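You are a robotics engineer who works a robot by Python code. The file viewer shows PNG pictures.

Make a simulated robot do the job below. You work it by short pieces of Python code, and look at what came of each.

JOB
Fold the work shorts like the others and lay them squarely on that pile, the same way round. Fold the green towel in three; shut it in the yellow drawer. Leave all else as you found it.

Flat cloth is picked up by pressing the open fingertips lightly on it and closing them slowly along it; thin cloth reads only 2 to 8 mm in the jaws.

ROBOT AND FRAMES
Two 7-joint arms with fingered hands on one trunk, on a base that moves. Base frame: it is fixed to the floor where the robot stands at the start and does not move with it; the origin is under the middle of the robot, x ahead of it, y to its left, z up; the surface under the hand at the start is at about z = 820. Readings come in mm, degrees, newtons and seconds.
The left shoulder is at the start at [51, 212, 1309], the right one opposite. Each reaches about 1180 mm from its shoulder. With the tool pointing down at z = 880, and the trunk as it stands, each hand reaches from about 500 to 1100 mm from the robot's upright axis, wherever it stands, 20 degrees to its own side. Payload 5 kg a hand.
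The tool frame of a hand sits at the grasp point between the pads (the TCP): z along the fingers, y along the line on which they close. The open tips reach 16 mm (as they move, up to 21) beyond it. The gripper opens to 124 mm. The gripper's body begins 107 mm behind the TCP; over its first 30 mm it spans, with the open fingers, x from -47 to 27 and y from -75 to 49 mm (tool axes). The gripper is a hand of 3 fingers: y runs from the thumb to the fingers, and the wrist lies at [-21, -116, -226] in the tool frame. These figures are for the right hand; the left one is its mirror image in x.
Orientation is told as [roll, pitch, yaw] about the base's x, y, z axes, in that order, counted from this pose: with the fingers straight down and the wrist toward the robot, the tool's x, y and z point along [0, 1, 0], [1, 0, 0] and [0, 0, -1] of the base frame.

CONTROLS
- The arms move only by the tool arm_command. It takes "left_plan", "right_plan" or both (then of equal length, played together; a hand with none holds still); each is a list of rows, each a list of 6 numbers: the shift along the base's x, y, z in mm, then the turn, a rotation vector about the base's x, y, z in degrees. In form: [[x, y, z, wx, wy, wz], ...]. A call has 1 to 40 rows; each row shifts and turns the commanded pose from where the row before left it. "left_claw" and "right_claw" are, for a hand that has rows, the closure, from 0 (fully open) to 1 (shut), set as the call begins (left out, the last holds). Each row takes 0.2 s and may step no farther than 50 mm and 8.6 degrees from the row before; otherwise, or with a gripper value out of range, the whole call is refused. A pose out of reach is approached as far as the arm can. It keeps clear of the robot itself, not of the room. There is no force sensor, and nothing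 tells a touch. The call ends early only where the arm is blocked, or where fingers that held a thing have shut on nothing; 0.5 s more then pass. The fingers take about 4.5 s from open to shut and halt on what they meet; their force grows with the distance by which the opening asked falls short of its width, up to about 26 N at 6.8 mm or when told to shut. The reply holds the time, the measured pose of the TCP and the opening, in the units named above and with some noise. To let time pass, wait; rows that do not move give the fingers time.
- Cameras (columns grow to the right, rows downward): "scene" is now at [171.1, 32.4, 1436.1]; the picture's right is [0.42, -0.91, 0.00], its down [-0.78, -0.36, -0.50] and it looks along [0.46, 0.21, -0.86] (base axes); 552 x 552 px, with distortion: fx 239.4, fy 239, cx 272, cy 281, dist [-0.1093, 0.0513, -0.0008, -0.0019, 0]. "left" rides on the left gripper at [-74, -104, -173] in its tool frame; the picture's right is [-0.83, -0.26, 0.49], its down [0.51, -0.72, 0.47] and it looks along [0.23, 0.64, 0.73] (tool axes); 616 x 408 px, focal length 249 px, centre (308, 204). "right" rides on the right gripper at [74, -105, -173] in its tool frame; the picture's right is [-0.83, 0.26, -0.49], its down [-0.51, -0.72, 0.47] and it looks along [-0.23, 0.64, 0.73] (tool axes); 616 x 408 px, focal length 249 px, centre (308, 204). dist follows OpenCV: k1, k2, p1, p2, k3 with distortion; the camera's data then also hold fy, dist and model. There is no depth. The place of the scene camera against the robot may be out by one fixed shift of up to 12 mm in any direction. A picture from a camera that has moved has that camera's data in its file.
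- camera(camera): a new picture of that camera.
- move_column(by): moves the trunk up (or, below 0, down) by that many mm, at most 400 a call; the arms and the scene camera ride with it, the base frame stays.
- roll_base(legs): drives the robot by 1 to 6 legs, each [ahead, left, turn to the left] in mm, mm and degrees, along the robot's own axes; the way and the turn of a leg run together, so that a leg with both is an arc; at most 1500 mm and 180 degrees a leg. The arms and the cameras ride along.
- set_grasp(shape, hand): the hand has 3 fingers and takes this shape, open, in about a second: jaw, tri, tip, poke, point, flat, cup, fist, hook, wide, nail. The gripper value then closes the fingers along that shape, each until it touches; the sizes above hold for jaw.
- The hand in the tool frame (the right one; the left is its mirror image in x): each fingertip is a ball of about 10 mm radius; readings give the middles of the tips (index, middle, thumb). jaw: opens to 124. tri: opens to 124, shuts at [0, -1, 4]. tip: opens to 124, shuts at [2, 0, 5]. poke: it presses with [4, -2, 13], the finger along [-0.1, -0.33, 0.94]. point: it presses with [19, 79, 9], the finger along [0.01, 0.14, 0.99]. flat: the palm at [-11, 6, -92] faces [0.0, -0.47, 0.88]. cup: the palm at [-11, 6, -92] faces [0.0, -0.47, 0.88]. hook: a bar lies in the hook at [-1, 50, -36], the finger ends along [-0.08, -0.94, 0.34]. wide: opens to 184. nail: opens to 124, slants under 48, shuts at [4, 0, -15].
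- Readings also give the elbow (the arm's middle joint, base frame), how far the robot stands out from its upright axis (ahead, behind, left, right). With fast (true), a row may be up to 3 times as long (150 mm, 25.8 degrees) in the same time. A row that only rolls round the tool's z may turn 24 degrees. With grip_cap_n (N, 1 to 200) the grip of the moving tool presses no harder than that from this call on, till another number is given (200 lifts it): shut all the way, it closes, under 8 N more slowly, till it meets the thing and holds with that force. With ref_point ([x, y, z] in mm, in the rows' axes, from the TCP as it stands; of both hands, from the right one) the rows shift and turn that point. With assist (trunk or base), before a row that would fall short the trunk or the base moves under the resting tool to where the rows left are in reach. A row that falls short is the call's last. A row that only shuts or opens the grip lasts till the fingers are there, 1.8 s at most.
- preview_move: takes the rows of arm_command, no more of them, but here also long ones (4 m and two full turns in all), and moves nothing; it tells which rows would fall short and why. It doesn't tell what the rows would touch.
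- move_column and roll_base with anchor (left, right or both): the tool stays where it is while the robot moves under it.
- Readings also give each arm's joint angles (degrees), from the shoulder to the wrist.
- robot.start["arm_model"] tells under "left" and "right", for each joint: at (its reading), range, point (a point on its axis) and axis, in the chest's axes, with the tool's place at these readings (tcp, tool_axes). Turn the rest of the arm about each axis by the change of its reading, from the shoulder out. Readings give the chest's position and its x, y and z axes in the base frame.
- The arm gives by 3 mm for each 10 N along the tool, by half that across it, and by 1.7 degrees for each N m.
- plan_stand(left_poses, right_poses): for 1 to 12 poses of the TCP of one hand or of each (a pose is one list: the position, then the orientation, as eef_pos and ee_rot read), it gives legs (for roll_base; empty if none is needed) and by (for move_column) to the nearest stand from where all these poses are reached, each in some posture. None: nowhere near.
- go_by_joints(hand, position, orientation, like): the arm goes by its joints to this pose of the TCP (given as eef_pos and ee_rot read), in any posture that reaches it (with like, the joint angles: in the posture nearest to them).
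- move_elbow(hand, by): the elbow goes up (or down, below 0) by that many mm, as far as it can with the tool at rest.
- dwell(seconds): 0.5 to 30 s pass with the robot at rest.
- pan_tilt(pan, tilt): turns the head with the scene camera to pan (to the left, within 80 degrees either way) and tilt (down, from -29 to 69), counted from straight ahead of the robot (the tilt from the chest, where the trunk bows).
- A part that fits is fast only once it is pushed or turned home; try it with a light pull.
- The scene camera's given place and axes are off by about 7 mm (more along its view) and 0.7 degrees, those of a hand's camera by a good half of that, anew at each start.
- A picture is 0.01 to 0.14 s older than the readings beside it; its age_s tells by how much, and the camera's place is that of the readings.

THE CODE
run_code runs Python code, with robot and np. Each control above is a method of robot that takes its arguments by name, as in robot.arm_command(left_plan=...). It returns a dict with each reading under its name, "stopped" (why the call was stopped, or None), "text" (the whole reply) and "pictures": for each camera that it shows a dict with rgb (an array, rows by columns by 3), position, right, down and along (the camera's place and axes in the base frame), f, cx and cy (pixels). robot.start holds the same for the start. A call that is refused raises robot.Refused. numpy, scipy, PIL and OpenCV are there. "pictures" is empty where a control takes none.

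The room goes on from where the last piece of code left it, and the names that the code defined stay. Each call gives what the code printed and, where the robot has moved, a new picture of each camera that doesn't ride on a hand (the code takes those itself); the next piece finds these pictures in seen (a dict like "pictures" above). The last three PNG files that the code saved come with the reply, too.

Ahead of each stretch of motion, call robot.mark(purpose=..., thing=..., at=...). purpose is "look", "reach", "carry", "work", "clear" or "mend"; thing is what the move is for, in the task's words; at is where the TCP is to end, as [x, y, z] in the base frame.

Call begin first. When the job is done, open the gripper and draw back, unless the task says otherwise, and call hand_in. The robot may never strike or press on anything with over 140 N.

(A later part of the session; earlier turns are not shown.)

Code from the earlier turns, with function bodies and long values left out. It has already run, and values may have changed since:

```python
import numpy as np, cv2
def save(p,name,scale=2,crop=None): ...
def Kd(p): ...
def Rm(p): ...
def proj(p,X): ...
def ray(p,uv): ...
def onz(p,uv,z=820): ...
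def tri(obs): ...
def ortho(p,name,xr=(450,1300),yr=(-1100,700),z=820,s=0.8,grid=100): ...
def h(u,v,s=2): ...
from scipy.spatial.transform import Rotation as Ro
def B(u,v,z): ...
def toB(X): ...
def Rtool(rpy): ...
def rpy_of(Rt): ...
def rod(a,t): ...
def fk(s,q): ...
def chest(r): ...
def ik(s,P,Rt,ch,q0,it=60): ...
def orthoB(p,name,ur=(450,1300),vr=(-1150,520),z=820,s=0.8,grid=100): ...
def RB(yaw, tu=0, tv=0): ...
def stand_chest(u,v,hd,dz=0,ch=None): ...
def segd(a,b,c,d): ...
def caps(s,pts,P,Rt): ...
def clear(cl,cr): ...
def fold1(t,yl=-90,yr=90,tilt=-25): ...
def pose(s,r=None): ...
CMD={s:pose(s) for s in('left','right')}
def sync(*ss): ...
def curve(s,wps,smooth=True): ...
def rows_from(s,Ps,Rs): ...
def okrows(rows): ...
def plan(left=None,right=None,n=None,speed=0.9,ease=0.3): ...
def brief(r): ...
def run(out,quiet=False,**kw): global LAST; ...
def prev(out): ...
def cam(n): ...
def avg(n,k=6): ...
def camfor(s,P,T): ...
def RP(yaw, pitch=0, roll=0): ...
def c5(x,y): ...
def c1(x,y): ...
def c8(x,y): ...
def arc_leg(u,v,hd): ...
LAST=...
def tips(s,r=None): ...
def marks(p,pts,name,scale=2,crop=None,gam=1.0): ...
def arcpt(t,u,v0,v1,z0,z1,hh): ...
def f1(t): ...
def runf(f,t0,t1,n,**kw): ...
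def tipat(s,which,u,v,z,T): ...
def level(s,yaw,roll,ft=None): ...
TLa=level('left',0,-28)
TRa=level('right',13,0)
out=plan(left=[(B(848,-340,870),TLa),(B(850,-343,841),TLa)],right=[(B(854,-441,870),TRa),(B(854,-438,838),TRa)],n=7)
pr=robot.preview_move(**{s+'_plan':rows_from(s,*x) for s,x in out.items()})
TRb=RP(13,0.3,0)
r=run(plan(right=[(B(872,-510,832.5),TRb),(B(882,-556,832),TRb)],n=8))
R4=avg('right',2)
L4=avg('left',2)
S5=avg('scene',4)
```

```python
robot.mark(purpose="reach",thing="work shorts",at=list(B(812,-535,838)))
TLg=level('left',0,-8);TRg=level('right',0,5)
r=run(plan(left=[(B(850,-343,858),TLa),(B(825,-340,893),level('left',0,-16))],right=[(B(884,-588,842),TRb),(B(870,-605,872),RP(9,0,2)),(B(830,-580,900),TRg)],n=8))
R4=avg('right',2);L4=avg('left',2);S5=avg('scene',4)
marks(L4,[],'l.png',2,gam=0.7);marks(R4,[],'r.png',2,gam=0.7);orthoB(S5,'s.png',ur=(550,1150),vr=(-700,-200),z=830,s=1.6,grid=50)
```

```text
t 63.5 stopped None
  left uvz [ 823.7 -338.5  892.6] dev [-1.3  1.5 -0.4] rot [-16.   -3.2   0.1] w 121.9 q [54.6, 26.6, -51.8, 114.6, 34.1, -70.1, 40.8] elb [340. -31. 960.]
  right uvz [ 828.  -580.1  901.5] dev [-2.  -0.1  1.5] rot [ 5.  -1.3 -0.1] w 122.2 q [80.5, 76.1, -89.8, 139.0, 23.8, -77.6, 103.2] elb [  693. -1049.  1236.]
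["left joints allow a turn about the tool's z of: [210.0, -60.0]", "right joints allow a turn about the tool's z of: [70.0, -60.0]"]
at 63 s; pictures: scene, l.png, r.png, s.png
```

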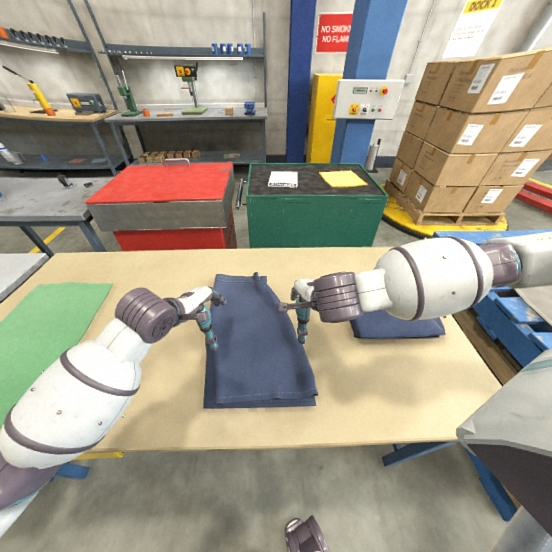

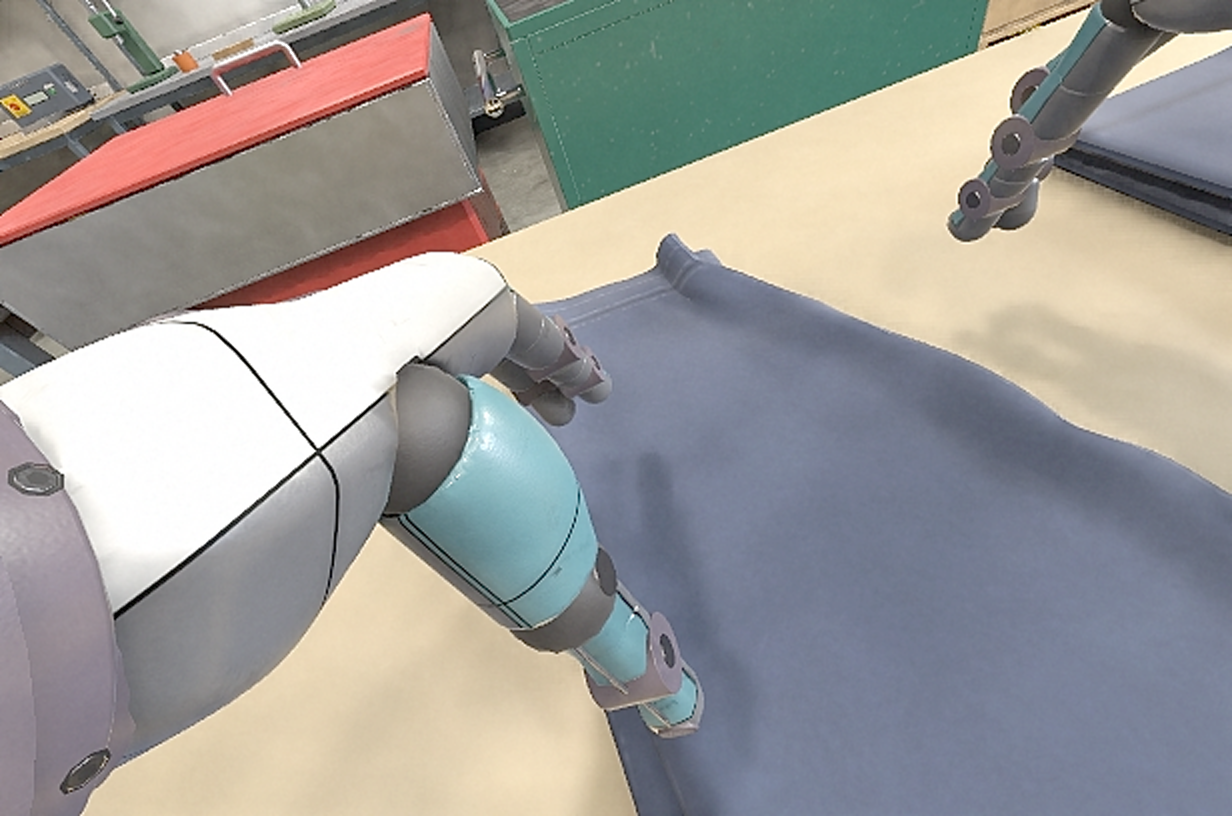

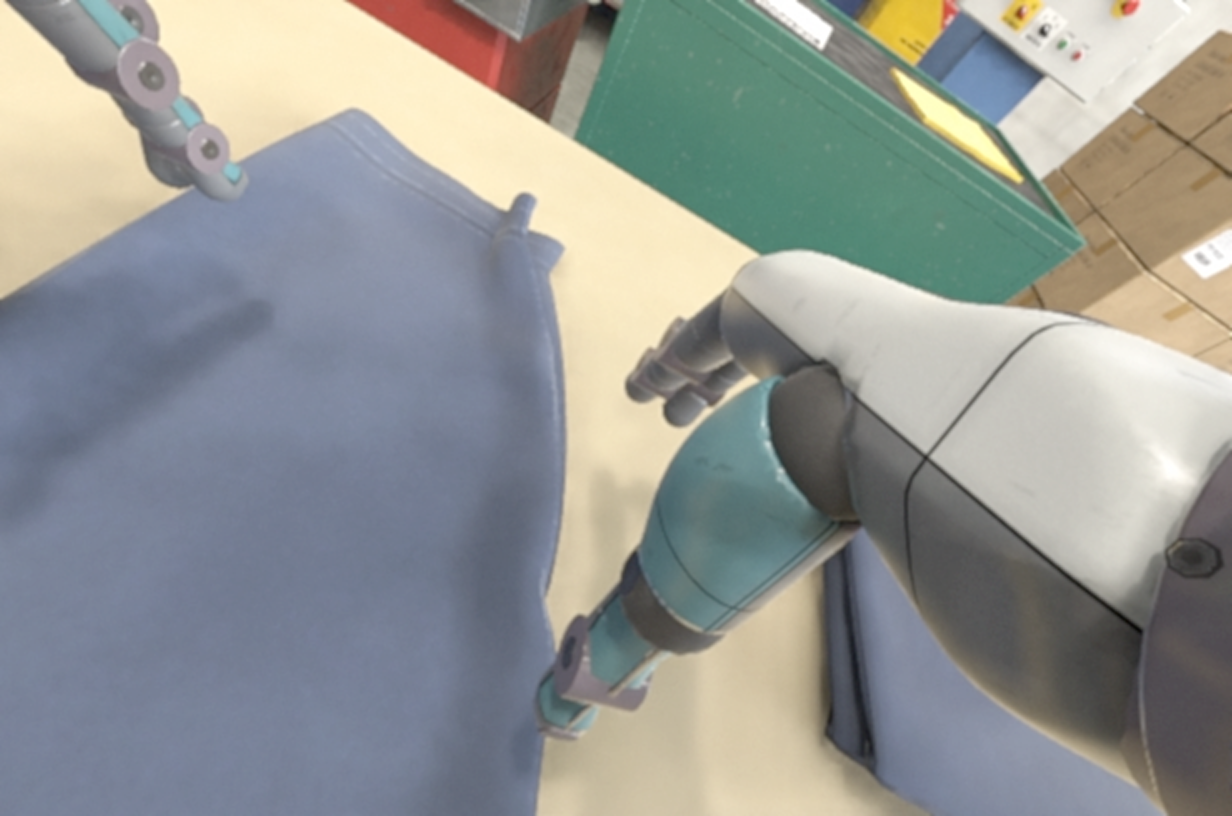

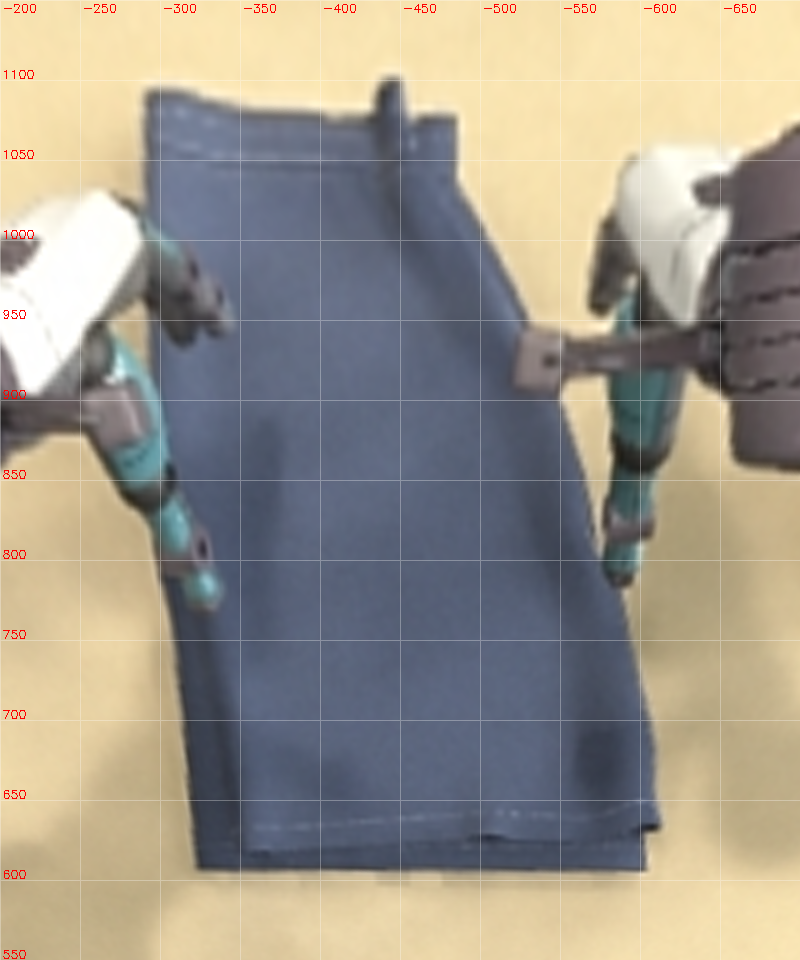

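```python
FT80={'left':[[-9,49,4.6],[15.5,49,4.8],[0,-51,3.2]],'right':[[9,49,4.6],[-15.5,49,4.8],[0,-51,3.2]]}
TLg=level('left',-7,-3,FT80['left']);TRg=level('right',7,3,FT80['right'])
out=plan(left=[(B(820,-354,865),TLg),(B(819,-356,833.5),TLg)],right=[(B(821,-535,868),TRg),(B(819,-528,831.5),TRg)],n=9)
pr=robot.preview_move(**{s+'_plan':rows_from(s,*x) for s,x in out.items()});print(pr['text'])
if 'fall short' not in pr['text']:
    r=run(out,left_claw=0.35,right_claw=0.35)
    print(toB(tips('left')),toB(tips('right')),r['left_fingertips'],r['right_fingertips'])
    R4=avg('right',2);L4=avg('left',2);S5=avg('scene',4)
    marks(R4,[],'r.png',2,gam=0.7);marks(L4,[],'l.png',2,gam=0.7)
```

```text
every row is in reach
left fingertips at the last pose, as now bent (base frame): [[940.0, -207.0, 832.0], [940.0, -184.0, 830.0], [796.0, -207.0, 830.0]]
right fingertips at the last pose, as now bent (base frame): [[964.0, -342.0, 831.0], [973.0, -366.0, 829.0], [831.0, -394.0, 829.0]]
t 65.8 stopped None
  left uvz [ 817.4 -354.9  836.4] dev [-1.6  1.1  2.9] rot [-2.9 -1.4 -7.1] w 80.6 q [56.5, 24.5, -60.5, 111.7, 26.0, -72.5, 35.2] elb [360. -42. 960.]
  right uvz [ 817.5 -528.2  836.6] dev [-1.5 -0.2  5.1] rot [ 3.2 -1.   7.1] w 80.6 q [77.1, 67.0, -93.2, 133.0, 17.7, -76.0, 101.3] elb [ 727. -999. 1189.]
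["left joints allow a turn about the tool's z of: [220.0, -70.0]", "right joints allow a turn about the tool's z of: [80.0, -70.0]"]
[[ 865.4 -369.2  833.7]
 [ 869.4 -346.9  832.5]
 [ 766.8 -349.7  831.1]] [[ 865.4 -513.6  832.6]
 [ 870.2 -537.9  832. ]
 [ 768.6 -534.1  831.8]] [[-8.0, 49.3, 4.3], [14.7, 50.5, 4.4], [-0.9, -51.0, 4.1]] [[8.3, 49.2, 5.3], [-16.4, 51.0, 4.6], [-0.1, -49.3, 3.9]]
at 66 s; pictures: scene, r.png, l.png
```

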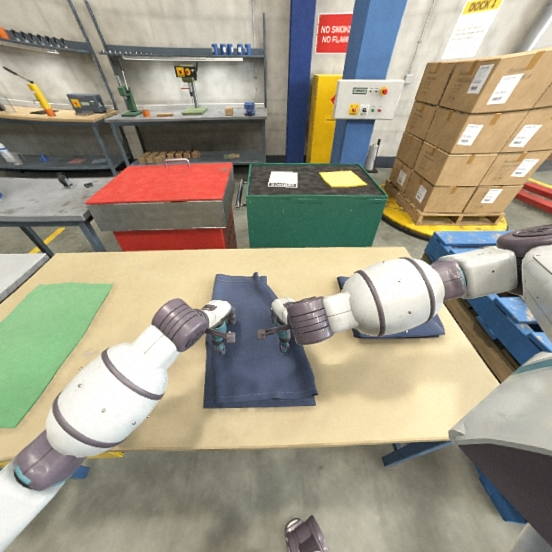

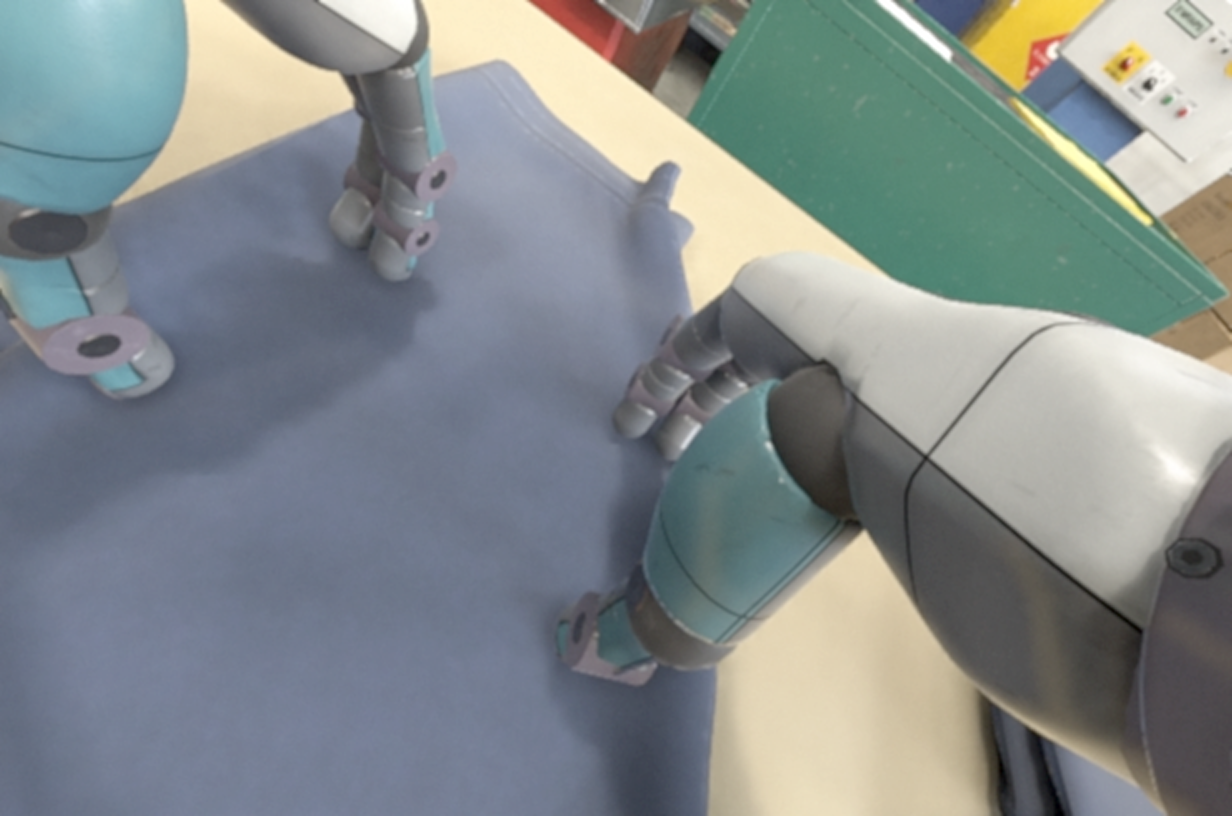

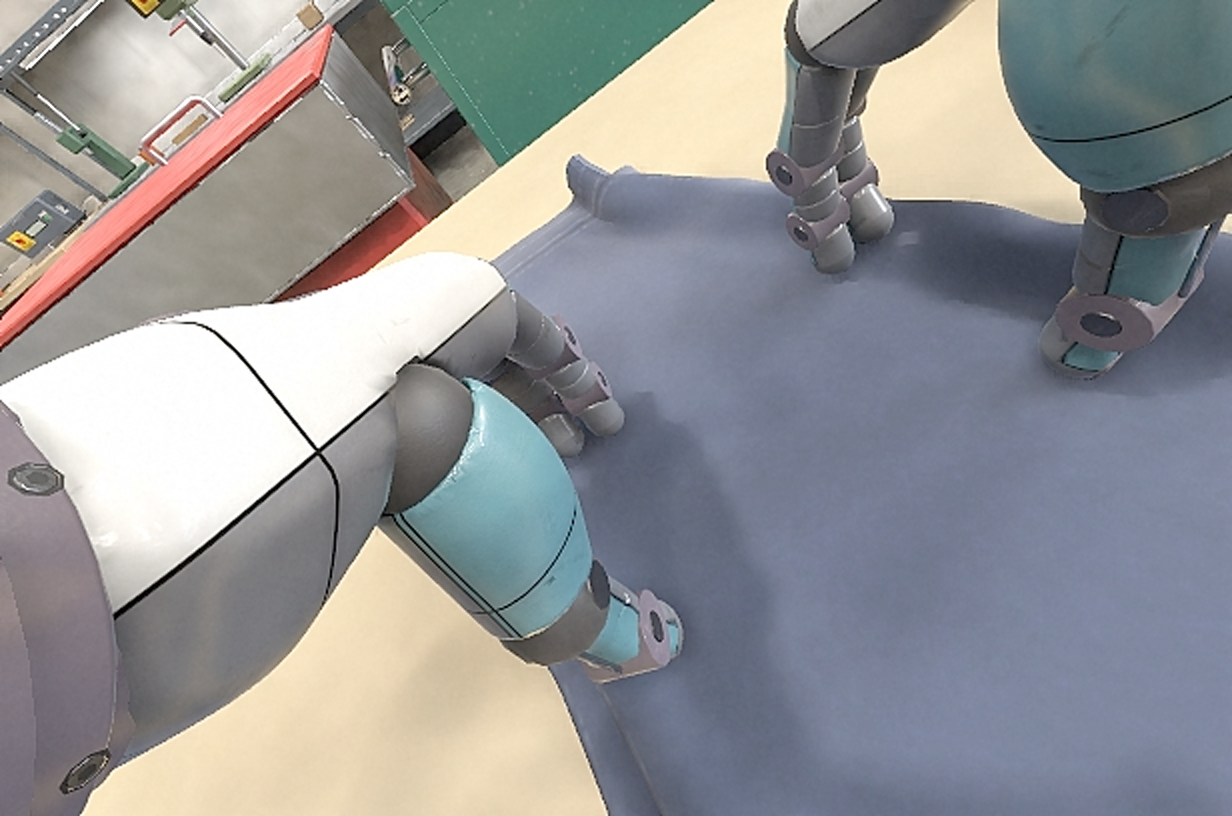

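```python
robot.mark(purpose="work",thing="work shorts",at=list(B(819,-528,836)))
TLh=RP(-7,0.5,-3);TRh=RP(7,0.5,3)
r=run(plan(left=[(B(819,-356,834),TLh)],right=[(B(819,-528,832.5),TRh)],n=17,ease=0),left_claw=1,right_claw=1)
print(r['left_fingertips'],r['right_fingertips'])
R4=avg('right',2);L4=avg('left',2);S5=avg('scene',4)
marks(R4,[],'r.png',2,gam=0.7);marks(L4,[],'l.png',2,gam=0.7);orthoB(S5,'s.png',ur=(550,1150),vr=(-700,-200),z=830,s=1.6,grid=50)
```

```text
t 73.2 stopped None
  left uvz [ 817.2 -355.9  838.2] dev [-1.8  0.1  4.2] rot [-2.9 -0.9 -7.3] w 0.0 q [56.9, 24.2, -60.4, 111.7, 26.5, -73.2, 35.1] elb [363. -43. 961.]
  right uvz [ 817.2 -526.2  838.1] dev [-1.8  1.8  5.6] rot [ 3.2 -0.9  7.2] w 0.2 q [77.3, 66.9, -93.0, 133.1, 18.1, -76.1, 101.1] elb [ 727. -998. 1189.]
["left joints allow a turn about the tool's z of: [210.0, -70.0]", "right joints allow a turn about the tool's z of: [80.0, -60.0]"]
[[-7.9, 2.2, 4.5], [16.1, 0.7, 3.9], [-1.0, -19.5, 3.1]] [[7.8, 2.6, 4.7], [-15.6, 5.1, 5.1], [0.3, -20.7, 3.4]]
at 73 s; pictures: scene, r.png, l.png, s.png
```

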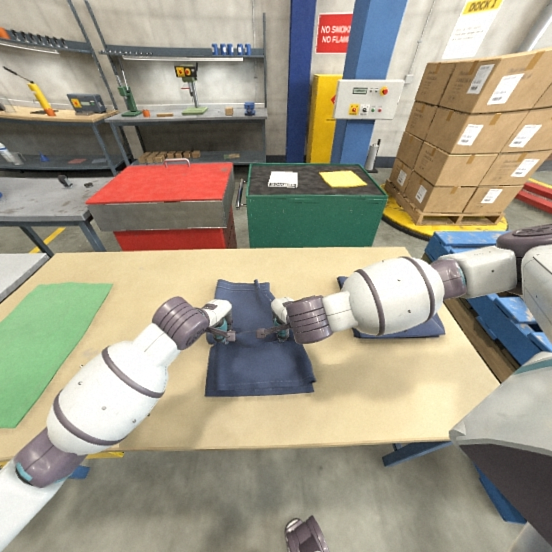

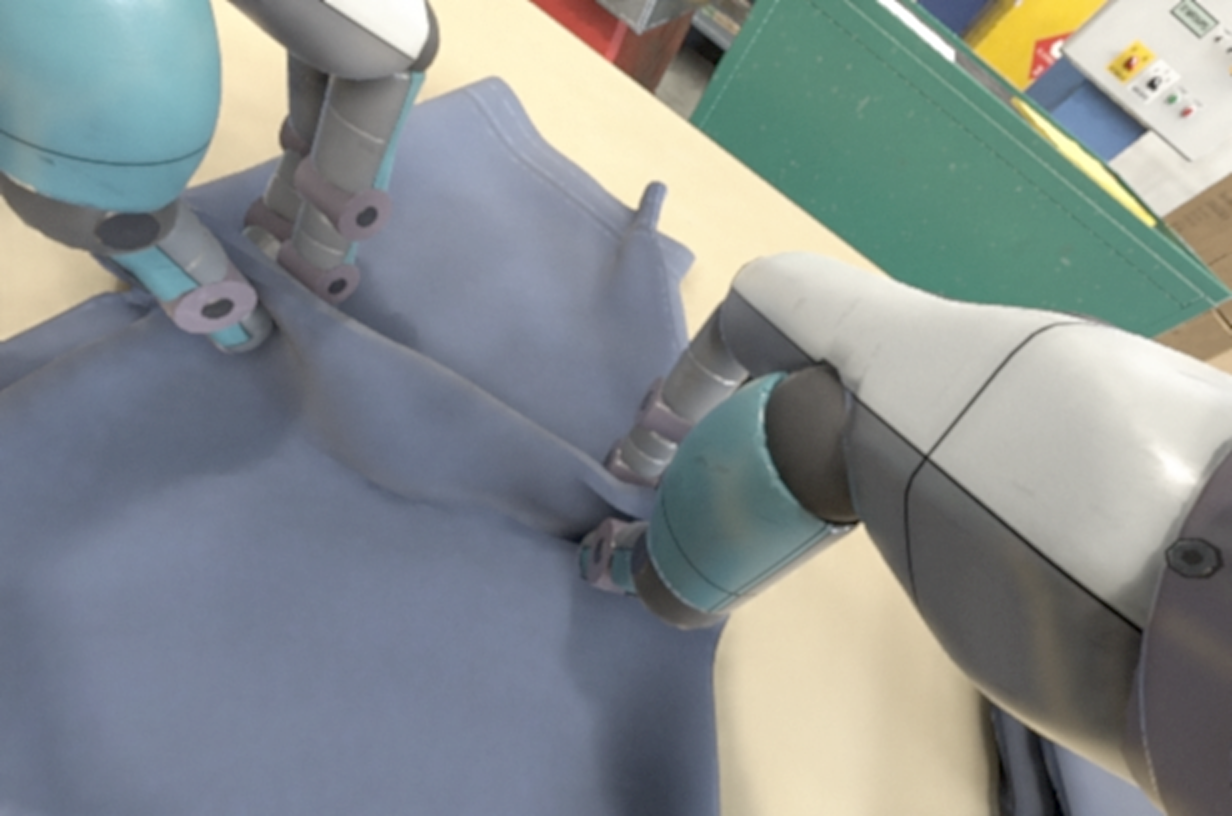

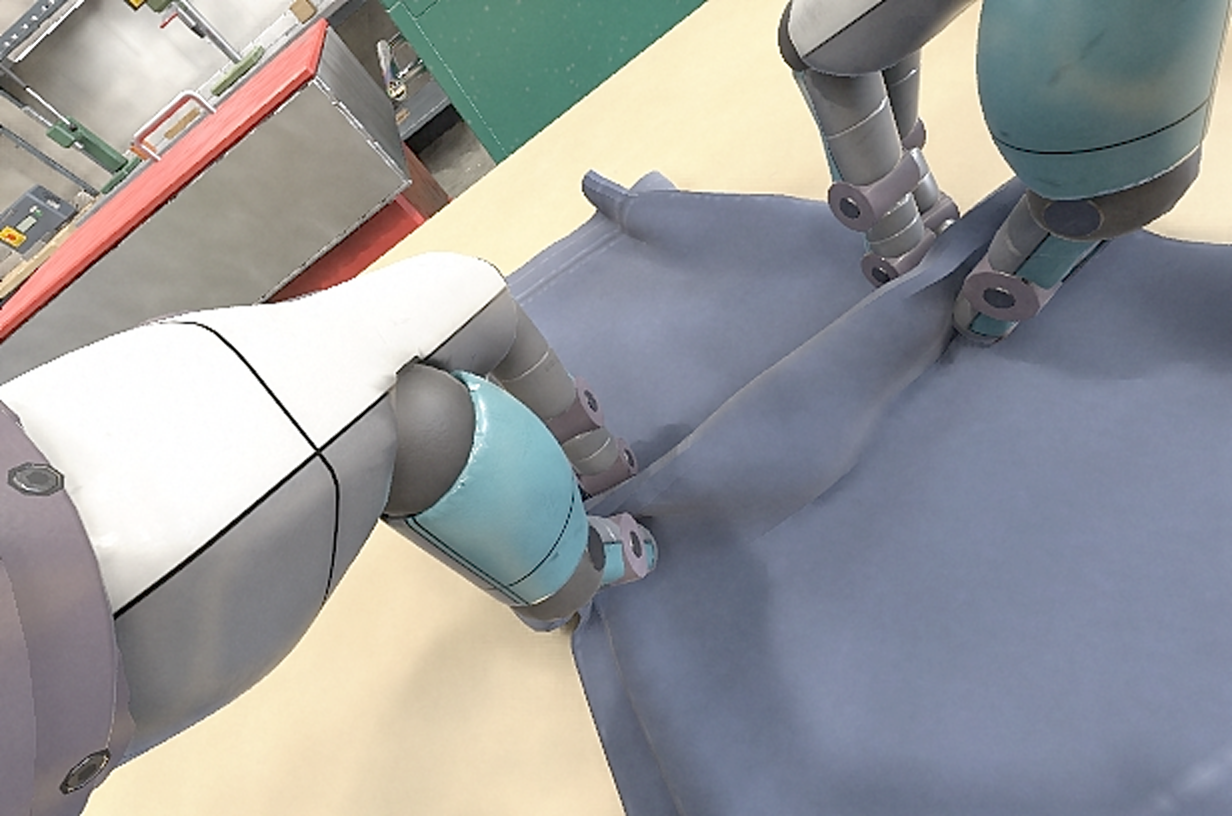

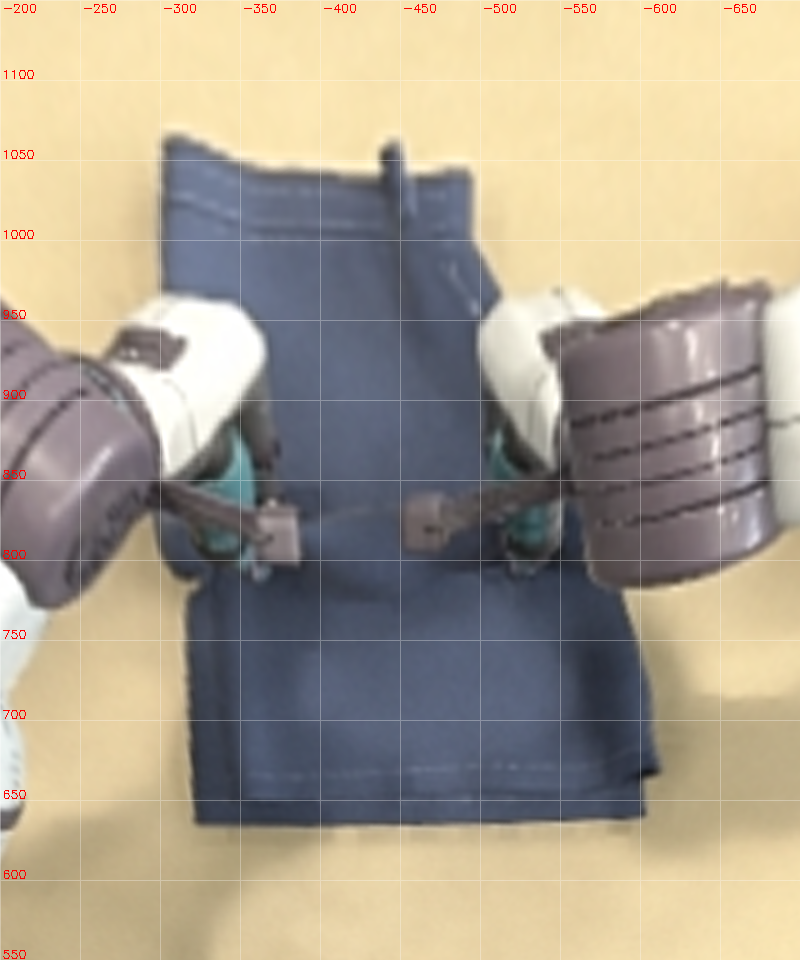

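```python
def both(u,dv,z,pitch=0.5,spread=0):
    return (B(u,-356+dv+spread,z),RP(-7,pitch,-3)),(B(u,-528+dv-spread,z-1.5),RP(7,pitch,3))
def two(wps,**kw):
    w=[both(*x) for x in wps];return plan(left=[a for a,b in w],right=[b for a,b in w],**kw)
full=[(822,0,880),(860,0,970),(960,-20,1105),(1040,-230,1135),(1065,-463,1120),(1040,-463,1070,3),(920,-463,950,25),(815,-463,878,48)]
w=[both(*x) for x in full]
o={'left':([a[0] for a,b in w],[a[1] for a,b in w]),'right':([b[0] for a,b in w],[b[1] for a,b in w])}
pr=robot.preview_move(**{s+'_plan':rows_from(s,*x) for s,x in o.items()});print(pr['text'])
robot.mark(purpose="carry",thing="work shorts",at=list(B(815,-991,878)))
r=run(two(full[:2],n=8))
print(r['left_fingertips'],r['right_fingertips'])
R4=avg('right',2);L4=avg('left',2);S5=avg('scene',4)
marks(R4,[],'r.png',2,gam=0.7);marks(L4,[],'l.png',2,gam=0.7);marks(S5,[],'s.png',4,(120,220,440,440),gam=0.7)
```

```text
left hand would fall short: row 5, 6, 7 (row 5: joint 2 at its end (1 is at the shoulder); short by 96.0 mm and 0.0 degrees; another posture of the arm reaches the last pose; with assist the robot looks for a place from which the rows are in reach)
left fingertips at the last pose, as now bent (base frame): [[952.0, -667.0, 877.0], [951.0, -643.0, 875.0], [937.0, -661.0, 861.0]]
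right fingertips at the last pose, as now bent (base frame): [[982.0, -820.0, 878.0], [990.0, -841.0, 878.0], [968.0, -831.0, 860.0]]
t 75.2 stopped None
  left uvz [ 859.2 -355.7  970.5] dev [-0.8  0.3  0.5] rot [-3.  -0.8 -7.1] w 0.0 q [67.0, 19.7, -55.4, 112.3, 35.1, -84.4, 34.9] elb [ 439.  -45. 1011.]
  right uvz [ 858.6 -527.9  971. ] dev [-1.4  0.1  2.5] rot [ 3.  -0.7  7. ] w 0.2 q [87.8, 71.1, -83.9, 136.5, 36.4, -80.5, 91.0] elb [  726. -1015.  1242.]
["left joints allow a turn about the tool's z of: [210.0, -50.0]", "right joints allow a turn about the tool's z of: [80.0, -250.0]"]
[[-8.1, 3.2, 5.0], [15.5, -0.5, 4.0], [-0.7, -17.9, 3.6]] [[7.8, 2.6, 4.7], [-15.1, 4.3, 3.2], [0.3, -20.7, 3.4]]
at 75 s; pictures: scene, r.png, l.png, s.png
```

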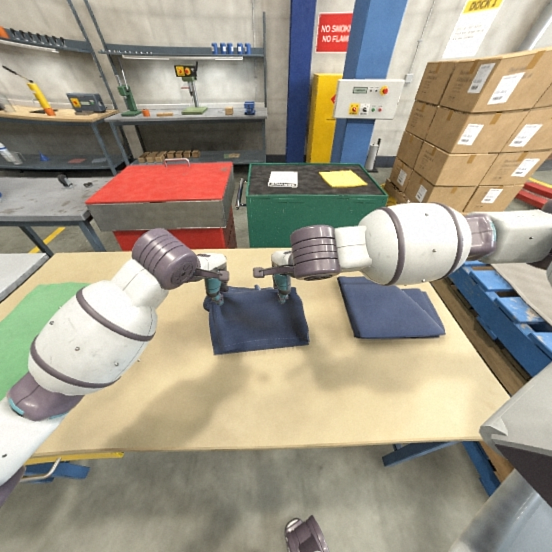

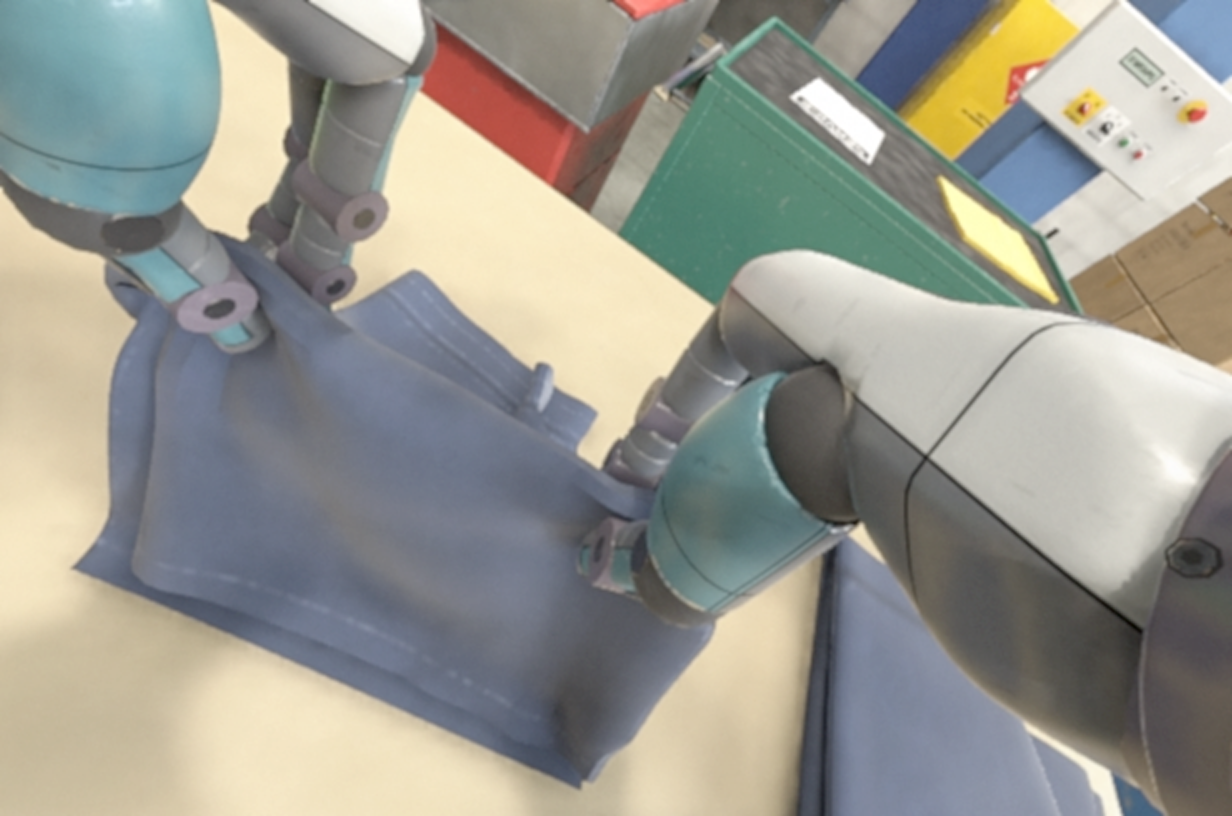

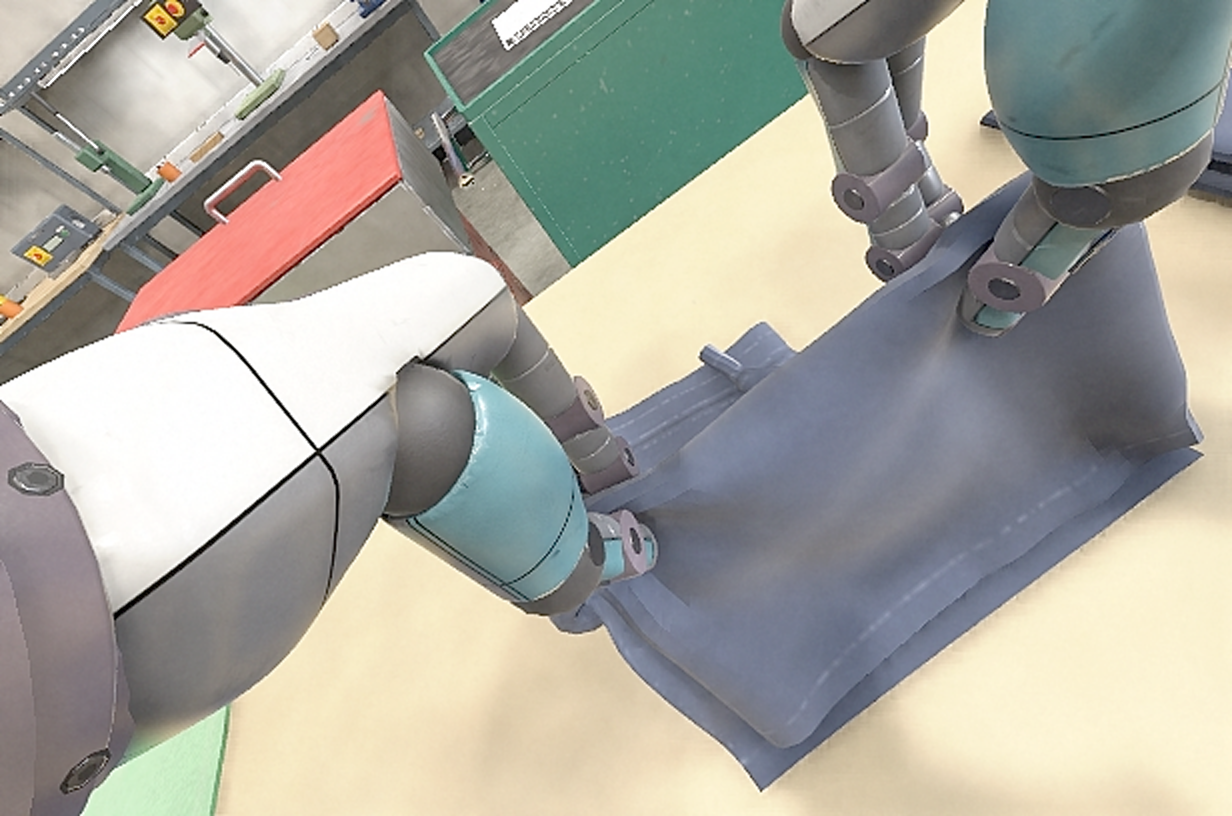

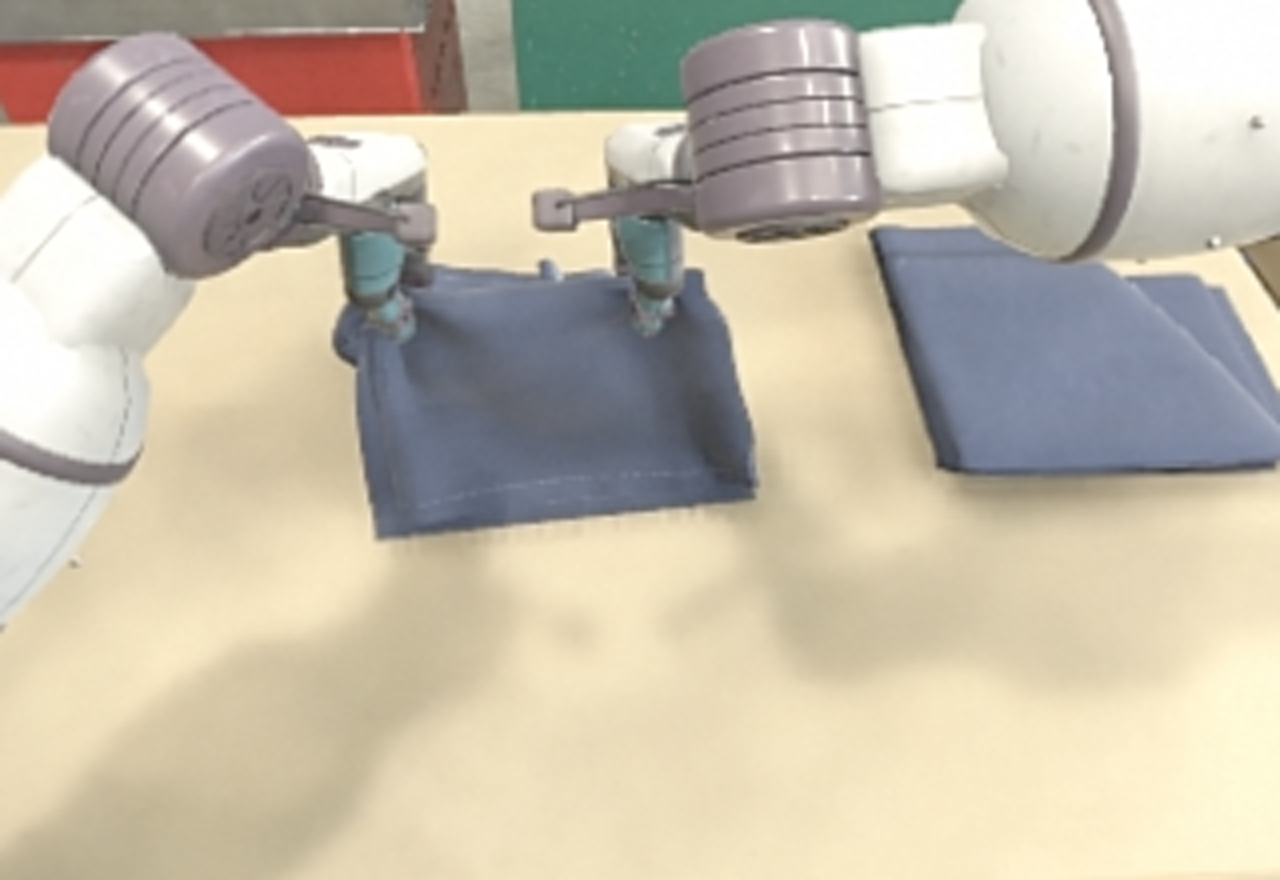

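```python
full=[(950,-10,1095),(1020,-100,1125),(1065,-203,1125),(1040,-203,1070,3),(920,-203,950,25),(815,-203,878,48),(740,-203,900,48)]
w=[both(*x) for x in full]
o={'left':([a[0] for a,b in w],[a[1] for a,b in w]),'right':([b[0] for a,b in w],[b[1] for a,b in w])}
pr=robot.preview_move(**{s+'_plan':rows_from(s,*x) for s,x in o.items()});print(pr['text'])
if 'fall short' not in pr['text']:
    r=run(two(full[:3],n=12))
    h0=LAST['robot x, y, heading'][2]
    d=Ro.from_euler('z',-h0,degrees=True).as_matrix()@B(0,-260,0)
    before={s:(pose(s),CMD[s]) for s in CMD}
    r=robot.roll_base(legs=[[float(d[0]),float(d[1]),0]]);LAST=r
    for s in CMD:
        (P0,T0),(Pc,Tc)=before[s];P1,T1=pose(s);CMD[s]=(P1+(Pc-P0),T1@T0.T@Tc)
    brief(r);x,y,h0=r['robot x, y, heading'];print(toB([x,y,0]),h0-10.35)
    R4=avg('right',2);L4=avg('left',2);S5=avg('scene',4)
    marks(R4,[],'r.png',2,gam=0.7);marks(L4,[],'l.png',2,gam=0.7);marks(S5,[],'s.png',4,(120,160,440,400),gam=0.7)
```

```text
every row is in reach
left fingertips at the last pose, as now bent (base frame): [[833.0, -424.0, 899.0], [830.0, -402.0, 897.0], [818.0, -418.0, 884.0]]
right fingertips at the last pose, as now bent (base frame): [[861.0, -578.0, 900.0], [868.0, -599.0, 900.0], [847.0, -589.0, 882.0]]
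t 78.3 stopped None
  left uvz [1063.7 -559.8 1124.9] dev [-1.3 -0.8 -0.1] rot [-2.9 -0.7 -7.1] w 0.0 q [103.0, -7.8, -75.7, 71.1, 54.2, -72.6, 45.5] elb [ 647. -200. 1263.]
  right uvz [1064.3 -731.2 1124.5] dev [-0.7 -0.2  1. ] rot [ 3.1 -0.4  6.9] w 0.2 q [100.8, 86.2, -75.8, 110.2, 66.3, -66.4, 48.7] elb [  644. -1094.  1309.]
["left joints allow a turn about the tool's z of: [80.0, -60.0]", "right joints allow a turn about the tool's z of: [140.0, -200.0]"]
t 81.2 stopped None
  left uvz [1065.  -823.6 1124.1] dev [-1.3 -0.8 -0.1] rot [-2.9 -0.7 -7.5] w 0.0 q [103.0, -7.8, -75.7, 71.0, 54.2, -72.6, 45.4] elb [ 649. -463. 1263.]
  right uvz [1063.3 -995.5 1125.2] dev [-0.7 -0.2  1. ] rot [ 3.  -0.5  6.5] w 0.2 q [100.8, 86.2, -75.8, 110.3, 66.2, -66.5, 48.8] elb [  641. -1357.  1309.]
[ 232.7 -791.4    0. ] 25.85
at 81 s; pictures: scene, r.png, l.png, s.png
```

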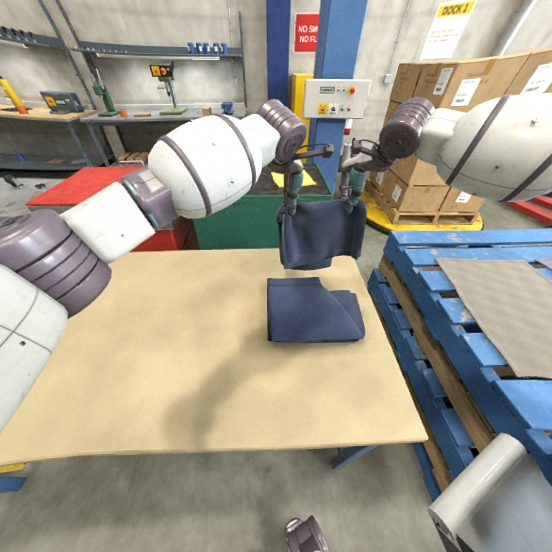

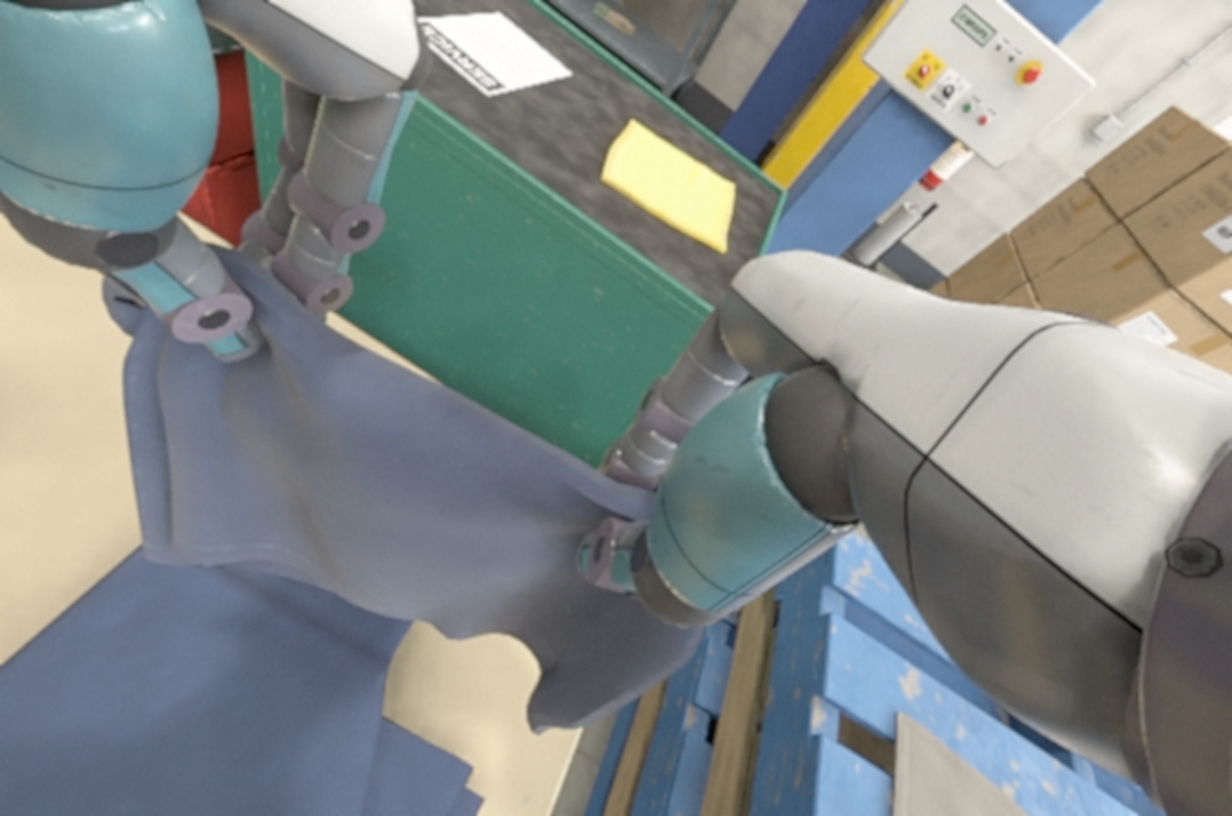

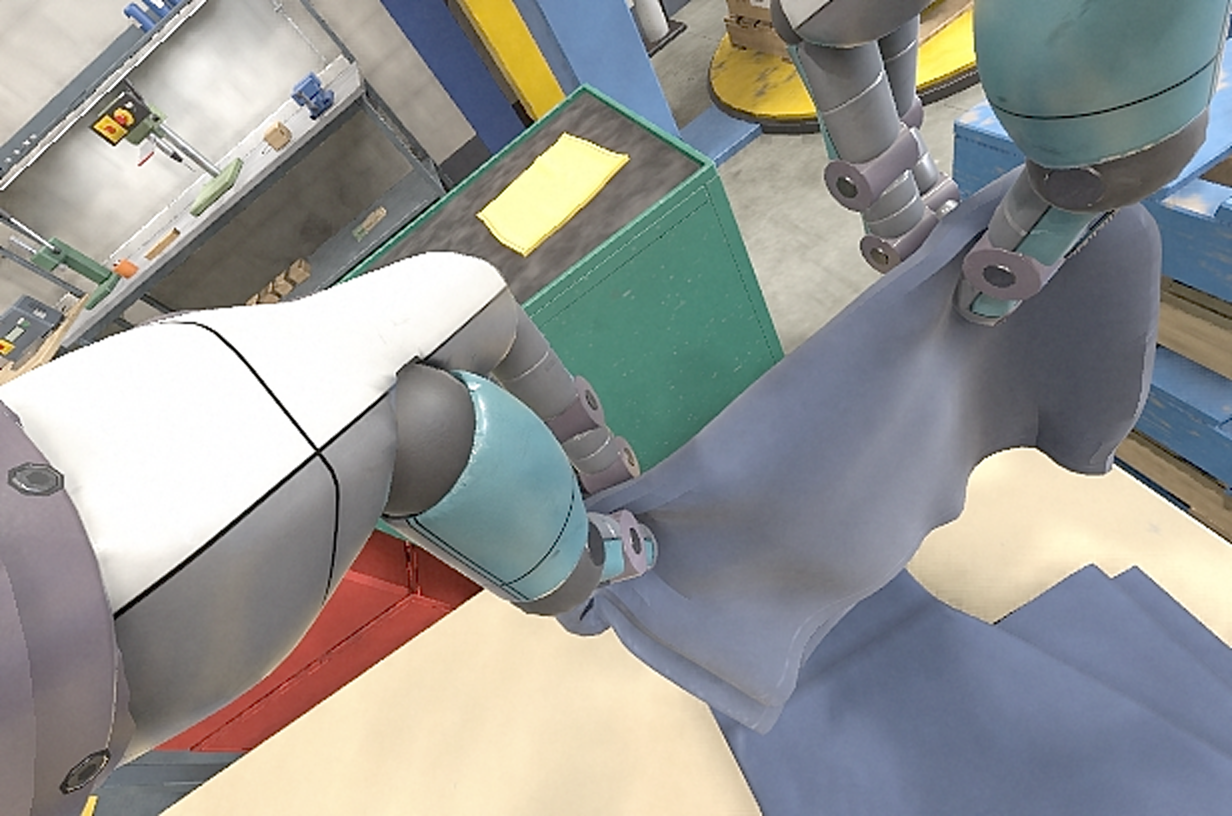

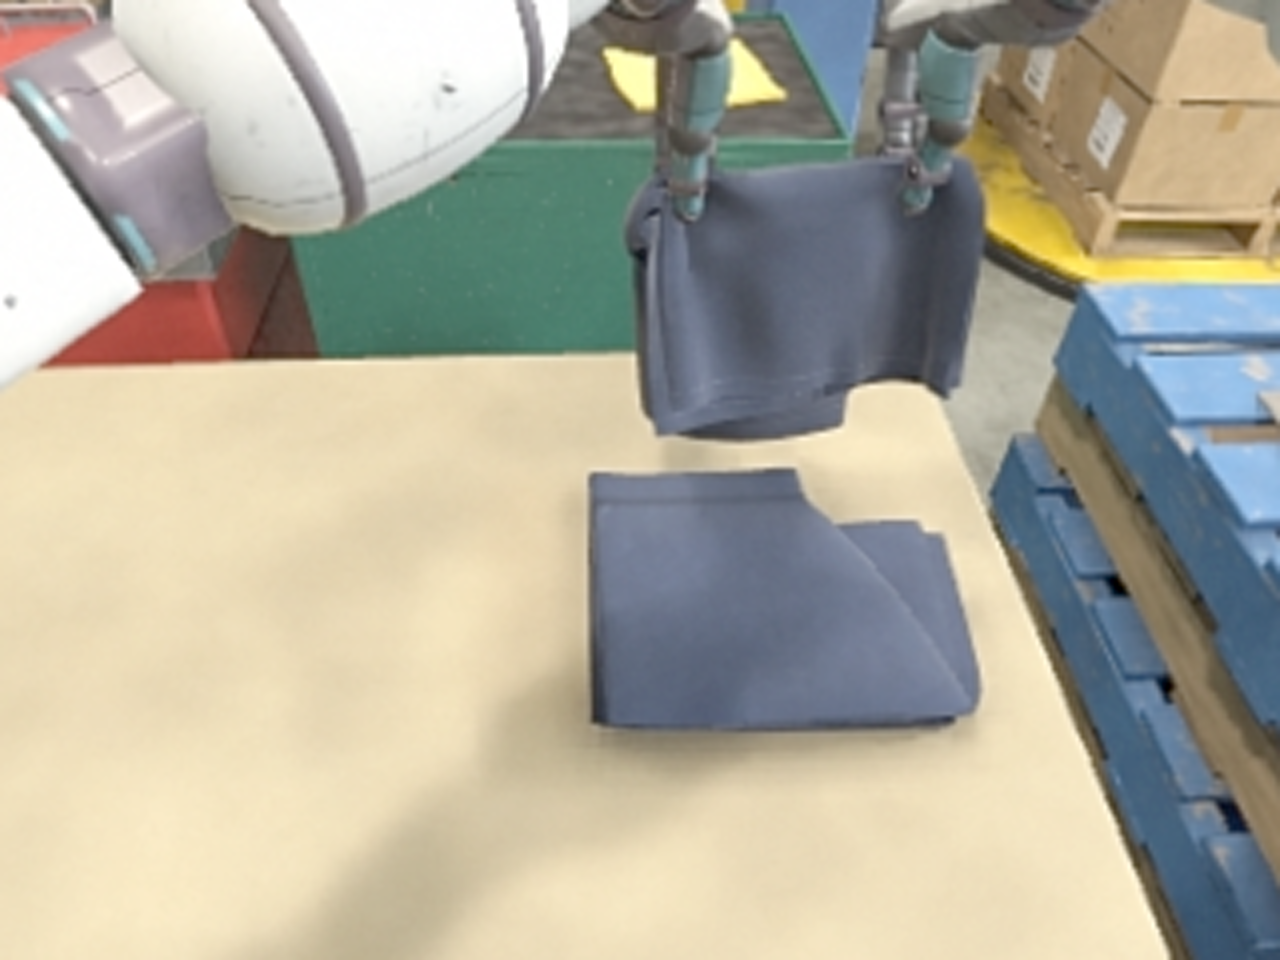

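```python
S7=S5
def cs(x,y,o=(120,160),s=4): return np.array([o[0]+(x+.5)/s-.5,o[1]+(y+.5)/s-.5])
for nm,obs in dict(waistR=[(S5,cs(796,469)),(R4,h(411,621)),(L4,h(906,570))],leg1=[(S5,cs(917,521)),(R4,h(472,767)),(L4,h(1093,565))],
  hemOut=[(S5,cs(947,398)),(R4,h(534,731)),(L4,h(1108,473))],hemIn=[(S5,cs(660,434)),(R4,h(148,560)),(L4,h(768,731))]).items():
    X,e=tri(obs);print(nm,toB(X),e)
print('pile top',toB(onz(S5,[cs(596,474),cs(796,469),cs(607,720),cs(975,710),cs(917,521)],845)))
print('table corner',toB(onz(S5,[h(428,439,1),h(0,462,1)],820)))
v=ray(S5,[cs(770,440),cs(842,427)]);
for vv in v:
    o_=toB(S5['position']);d_=toB(vv);print([ (o_+d_*(u-o_[0])/d_[0]).round() for u in(1055,1075)])
```

```text
waistR [1046.6 -947.3  847. ] [array([0.4, 0.3]), array([-1.2, -2.5]), array([ 1.9, -0.2])]
leg1 [  987.7 -1048.4   836.4] [array([0.2, 0.1]), array([ 0.3, -4.4]), array([4.4, 2. ])]
hemOut [ 1007.8 -1046.3   962.6] [array([-0.9,  0.2]), array([ 1.6, -4.2]), array([7.1, 1.5])]
hemIn [ 988.5 -810.6  947.7] [array([-0.3,  0.1]), array([ 0.8, -4.2]), array([4.2, 1.8])]
pile top [[ 1050.1  -760.8   845. ]
 [ 1050.1  -946.6   845. ]
 [  791.3  -762.3   845. ]
 [  786.7 -1038.    845. ]
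 [  980.3 -1043.5   845. ]]
table corner [[  517.5 -1124.    820. ]
 [  523.4  -165.8   820. ]]
[array([1055., -919.,  878.]), array([1075., -924.,  859.])]
[array([1055., -983.,  892.]), array([1075., -990.,  874.])]
at 81 s; pictures: none, as the robot has not moved
```

```python
full=[(1150,-463,1110,12),(1170,-463,1080,18),(1125,-463,1018,24),(1040,-463,995,28),(920,-463,940,38),(815,-463,880,48)]
w=[both(*x) for x in full]
o={'left':([a[0] for a,b in w],[a[1] for a,b in w]),'right':([b[0] for a,b in w],[b[1] for a,b in w])}
pr=robot.preview_move(**{s+'_plan':rows_from(s,*x) for s,x in o.items()});print(pr['text'])
if 'fall short' not in pr['text']:
    r=run(two(full[:3],n=12))
    R4=avg('right',2);L4=avg('left',2);S5=avg('scene',4)
    marks(R4,[],'r.png',2,gam=0.7);marks(L4,[],'l.png',2,gam=0.7);marks(S5,[],'s.png',6,(220,170,400,370),gam=0.7)
```

```text
every row is in reach
left fingertips at the last pose, as now bent (base frame): [[954.0, -669.0, 879.0], [950.0, -647.0, 877.0], [939.0, -663.0, 864.0]]
right fingertips at the last pose, as now bent (base frame): [[982.0, -821.0, 879.0], [989.0, -842.0, 879.0], [968.0, -832.0, 861.0]]
t 87.1 stopped None
  left uvz [1123.7 -820.9 1018.8] dev [-1.3 -1.9  0.8] rot [ -2.8 -24.3  -7. ] w 0.0 q [96.7, -3.9, -89.5, 73.9, 24.3, -48.2, 67.6] elb [ 632. -439. 1202.]
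  right uvz [1124.1 -992.7 1017.5] dev [-0.9 -1.7  1. ] rot [  3.3 -23.9   6.8] w 0.0 q [84.8, 86.3, -80.6, 110.6, 21.1, -40.9, 81.0] elb [  636. -1359.  1287.]
["left joints allow a turn about the tool's z of: [30.0, -80.0]", "right joints allow a turn about the tool's z of: [130.0, -20.0]"]
at 87 s; pictures: scene, r.png, l.png, s.png
```

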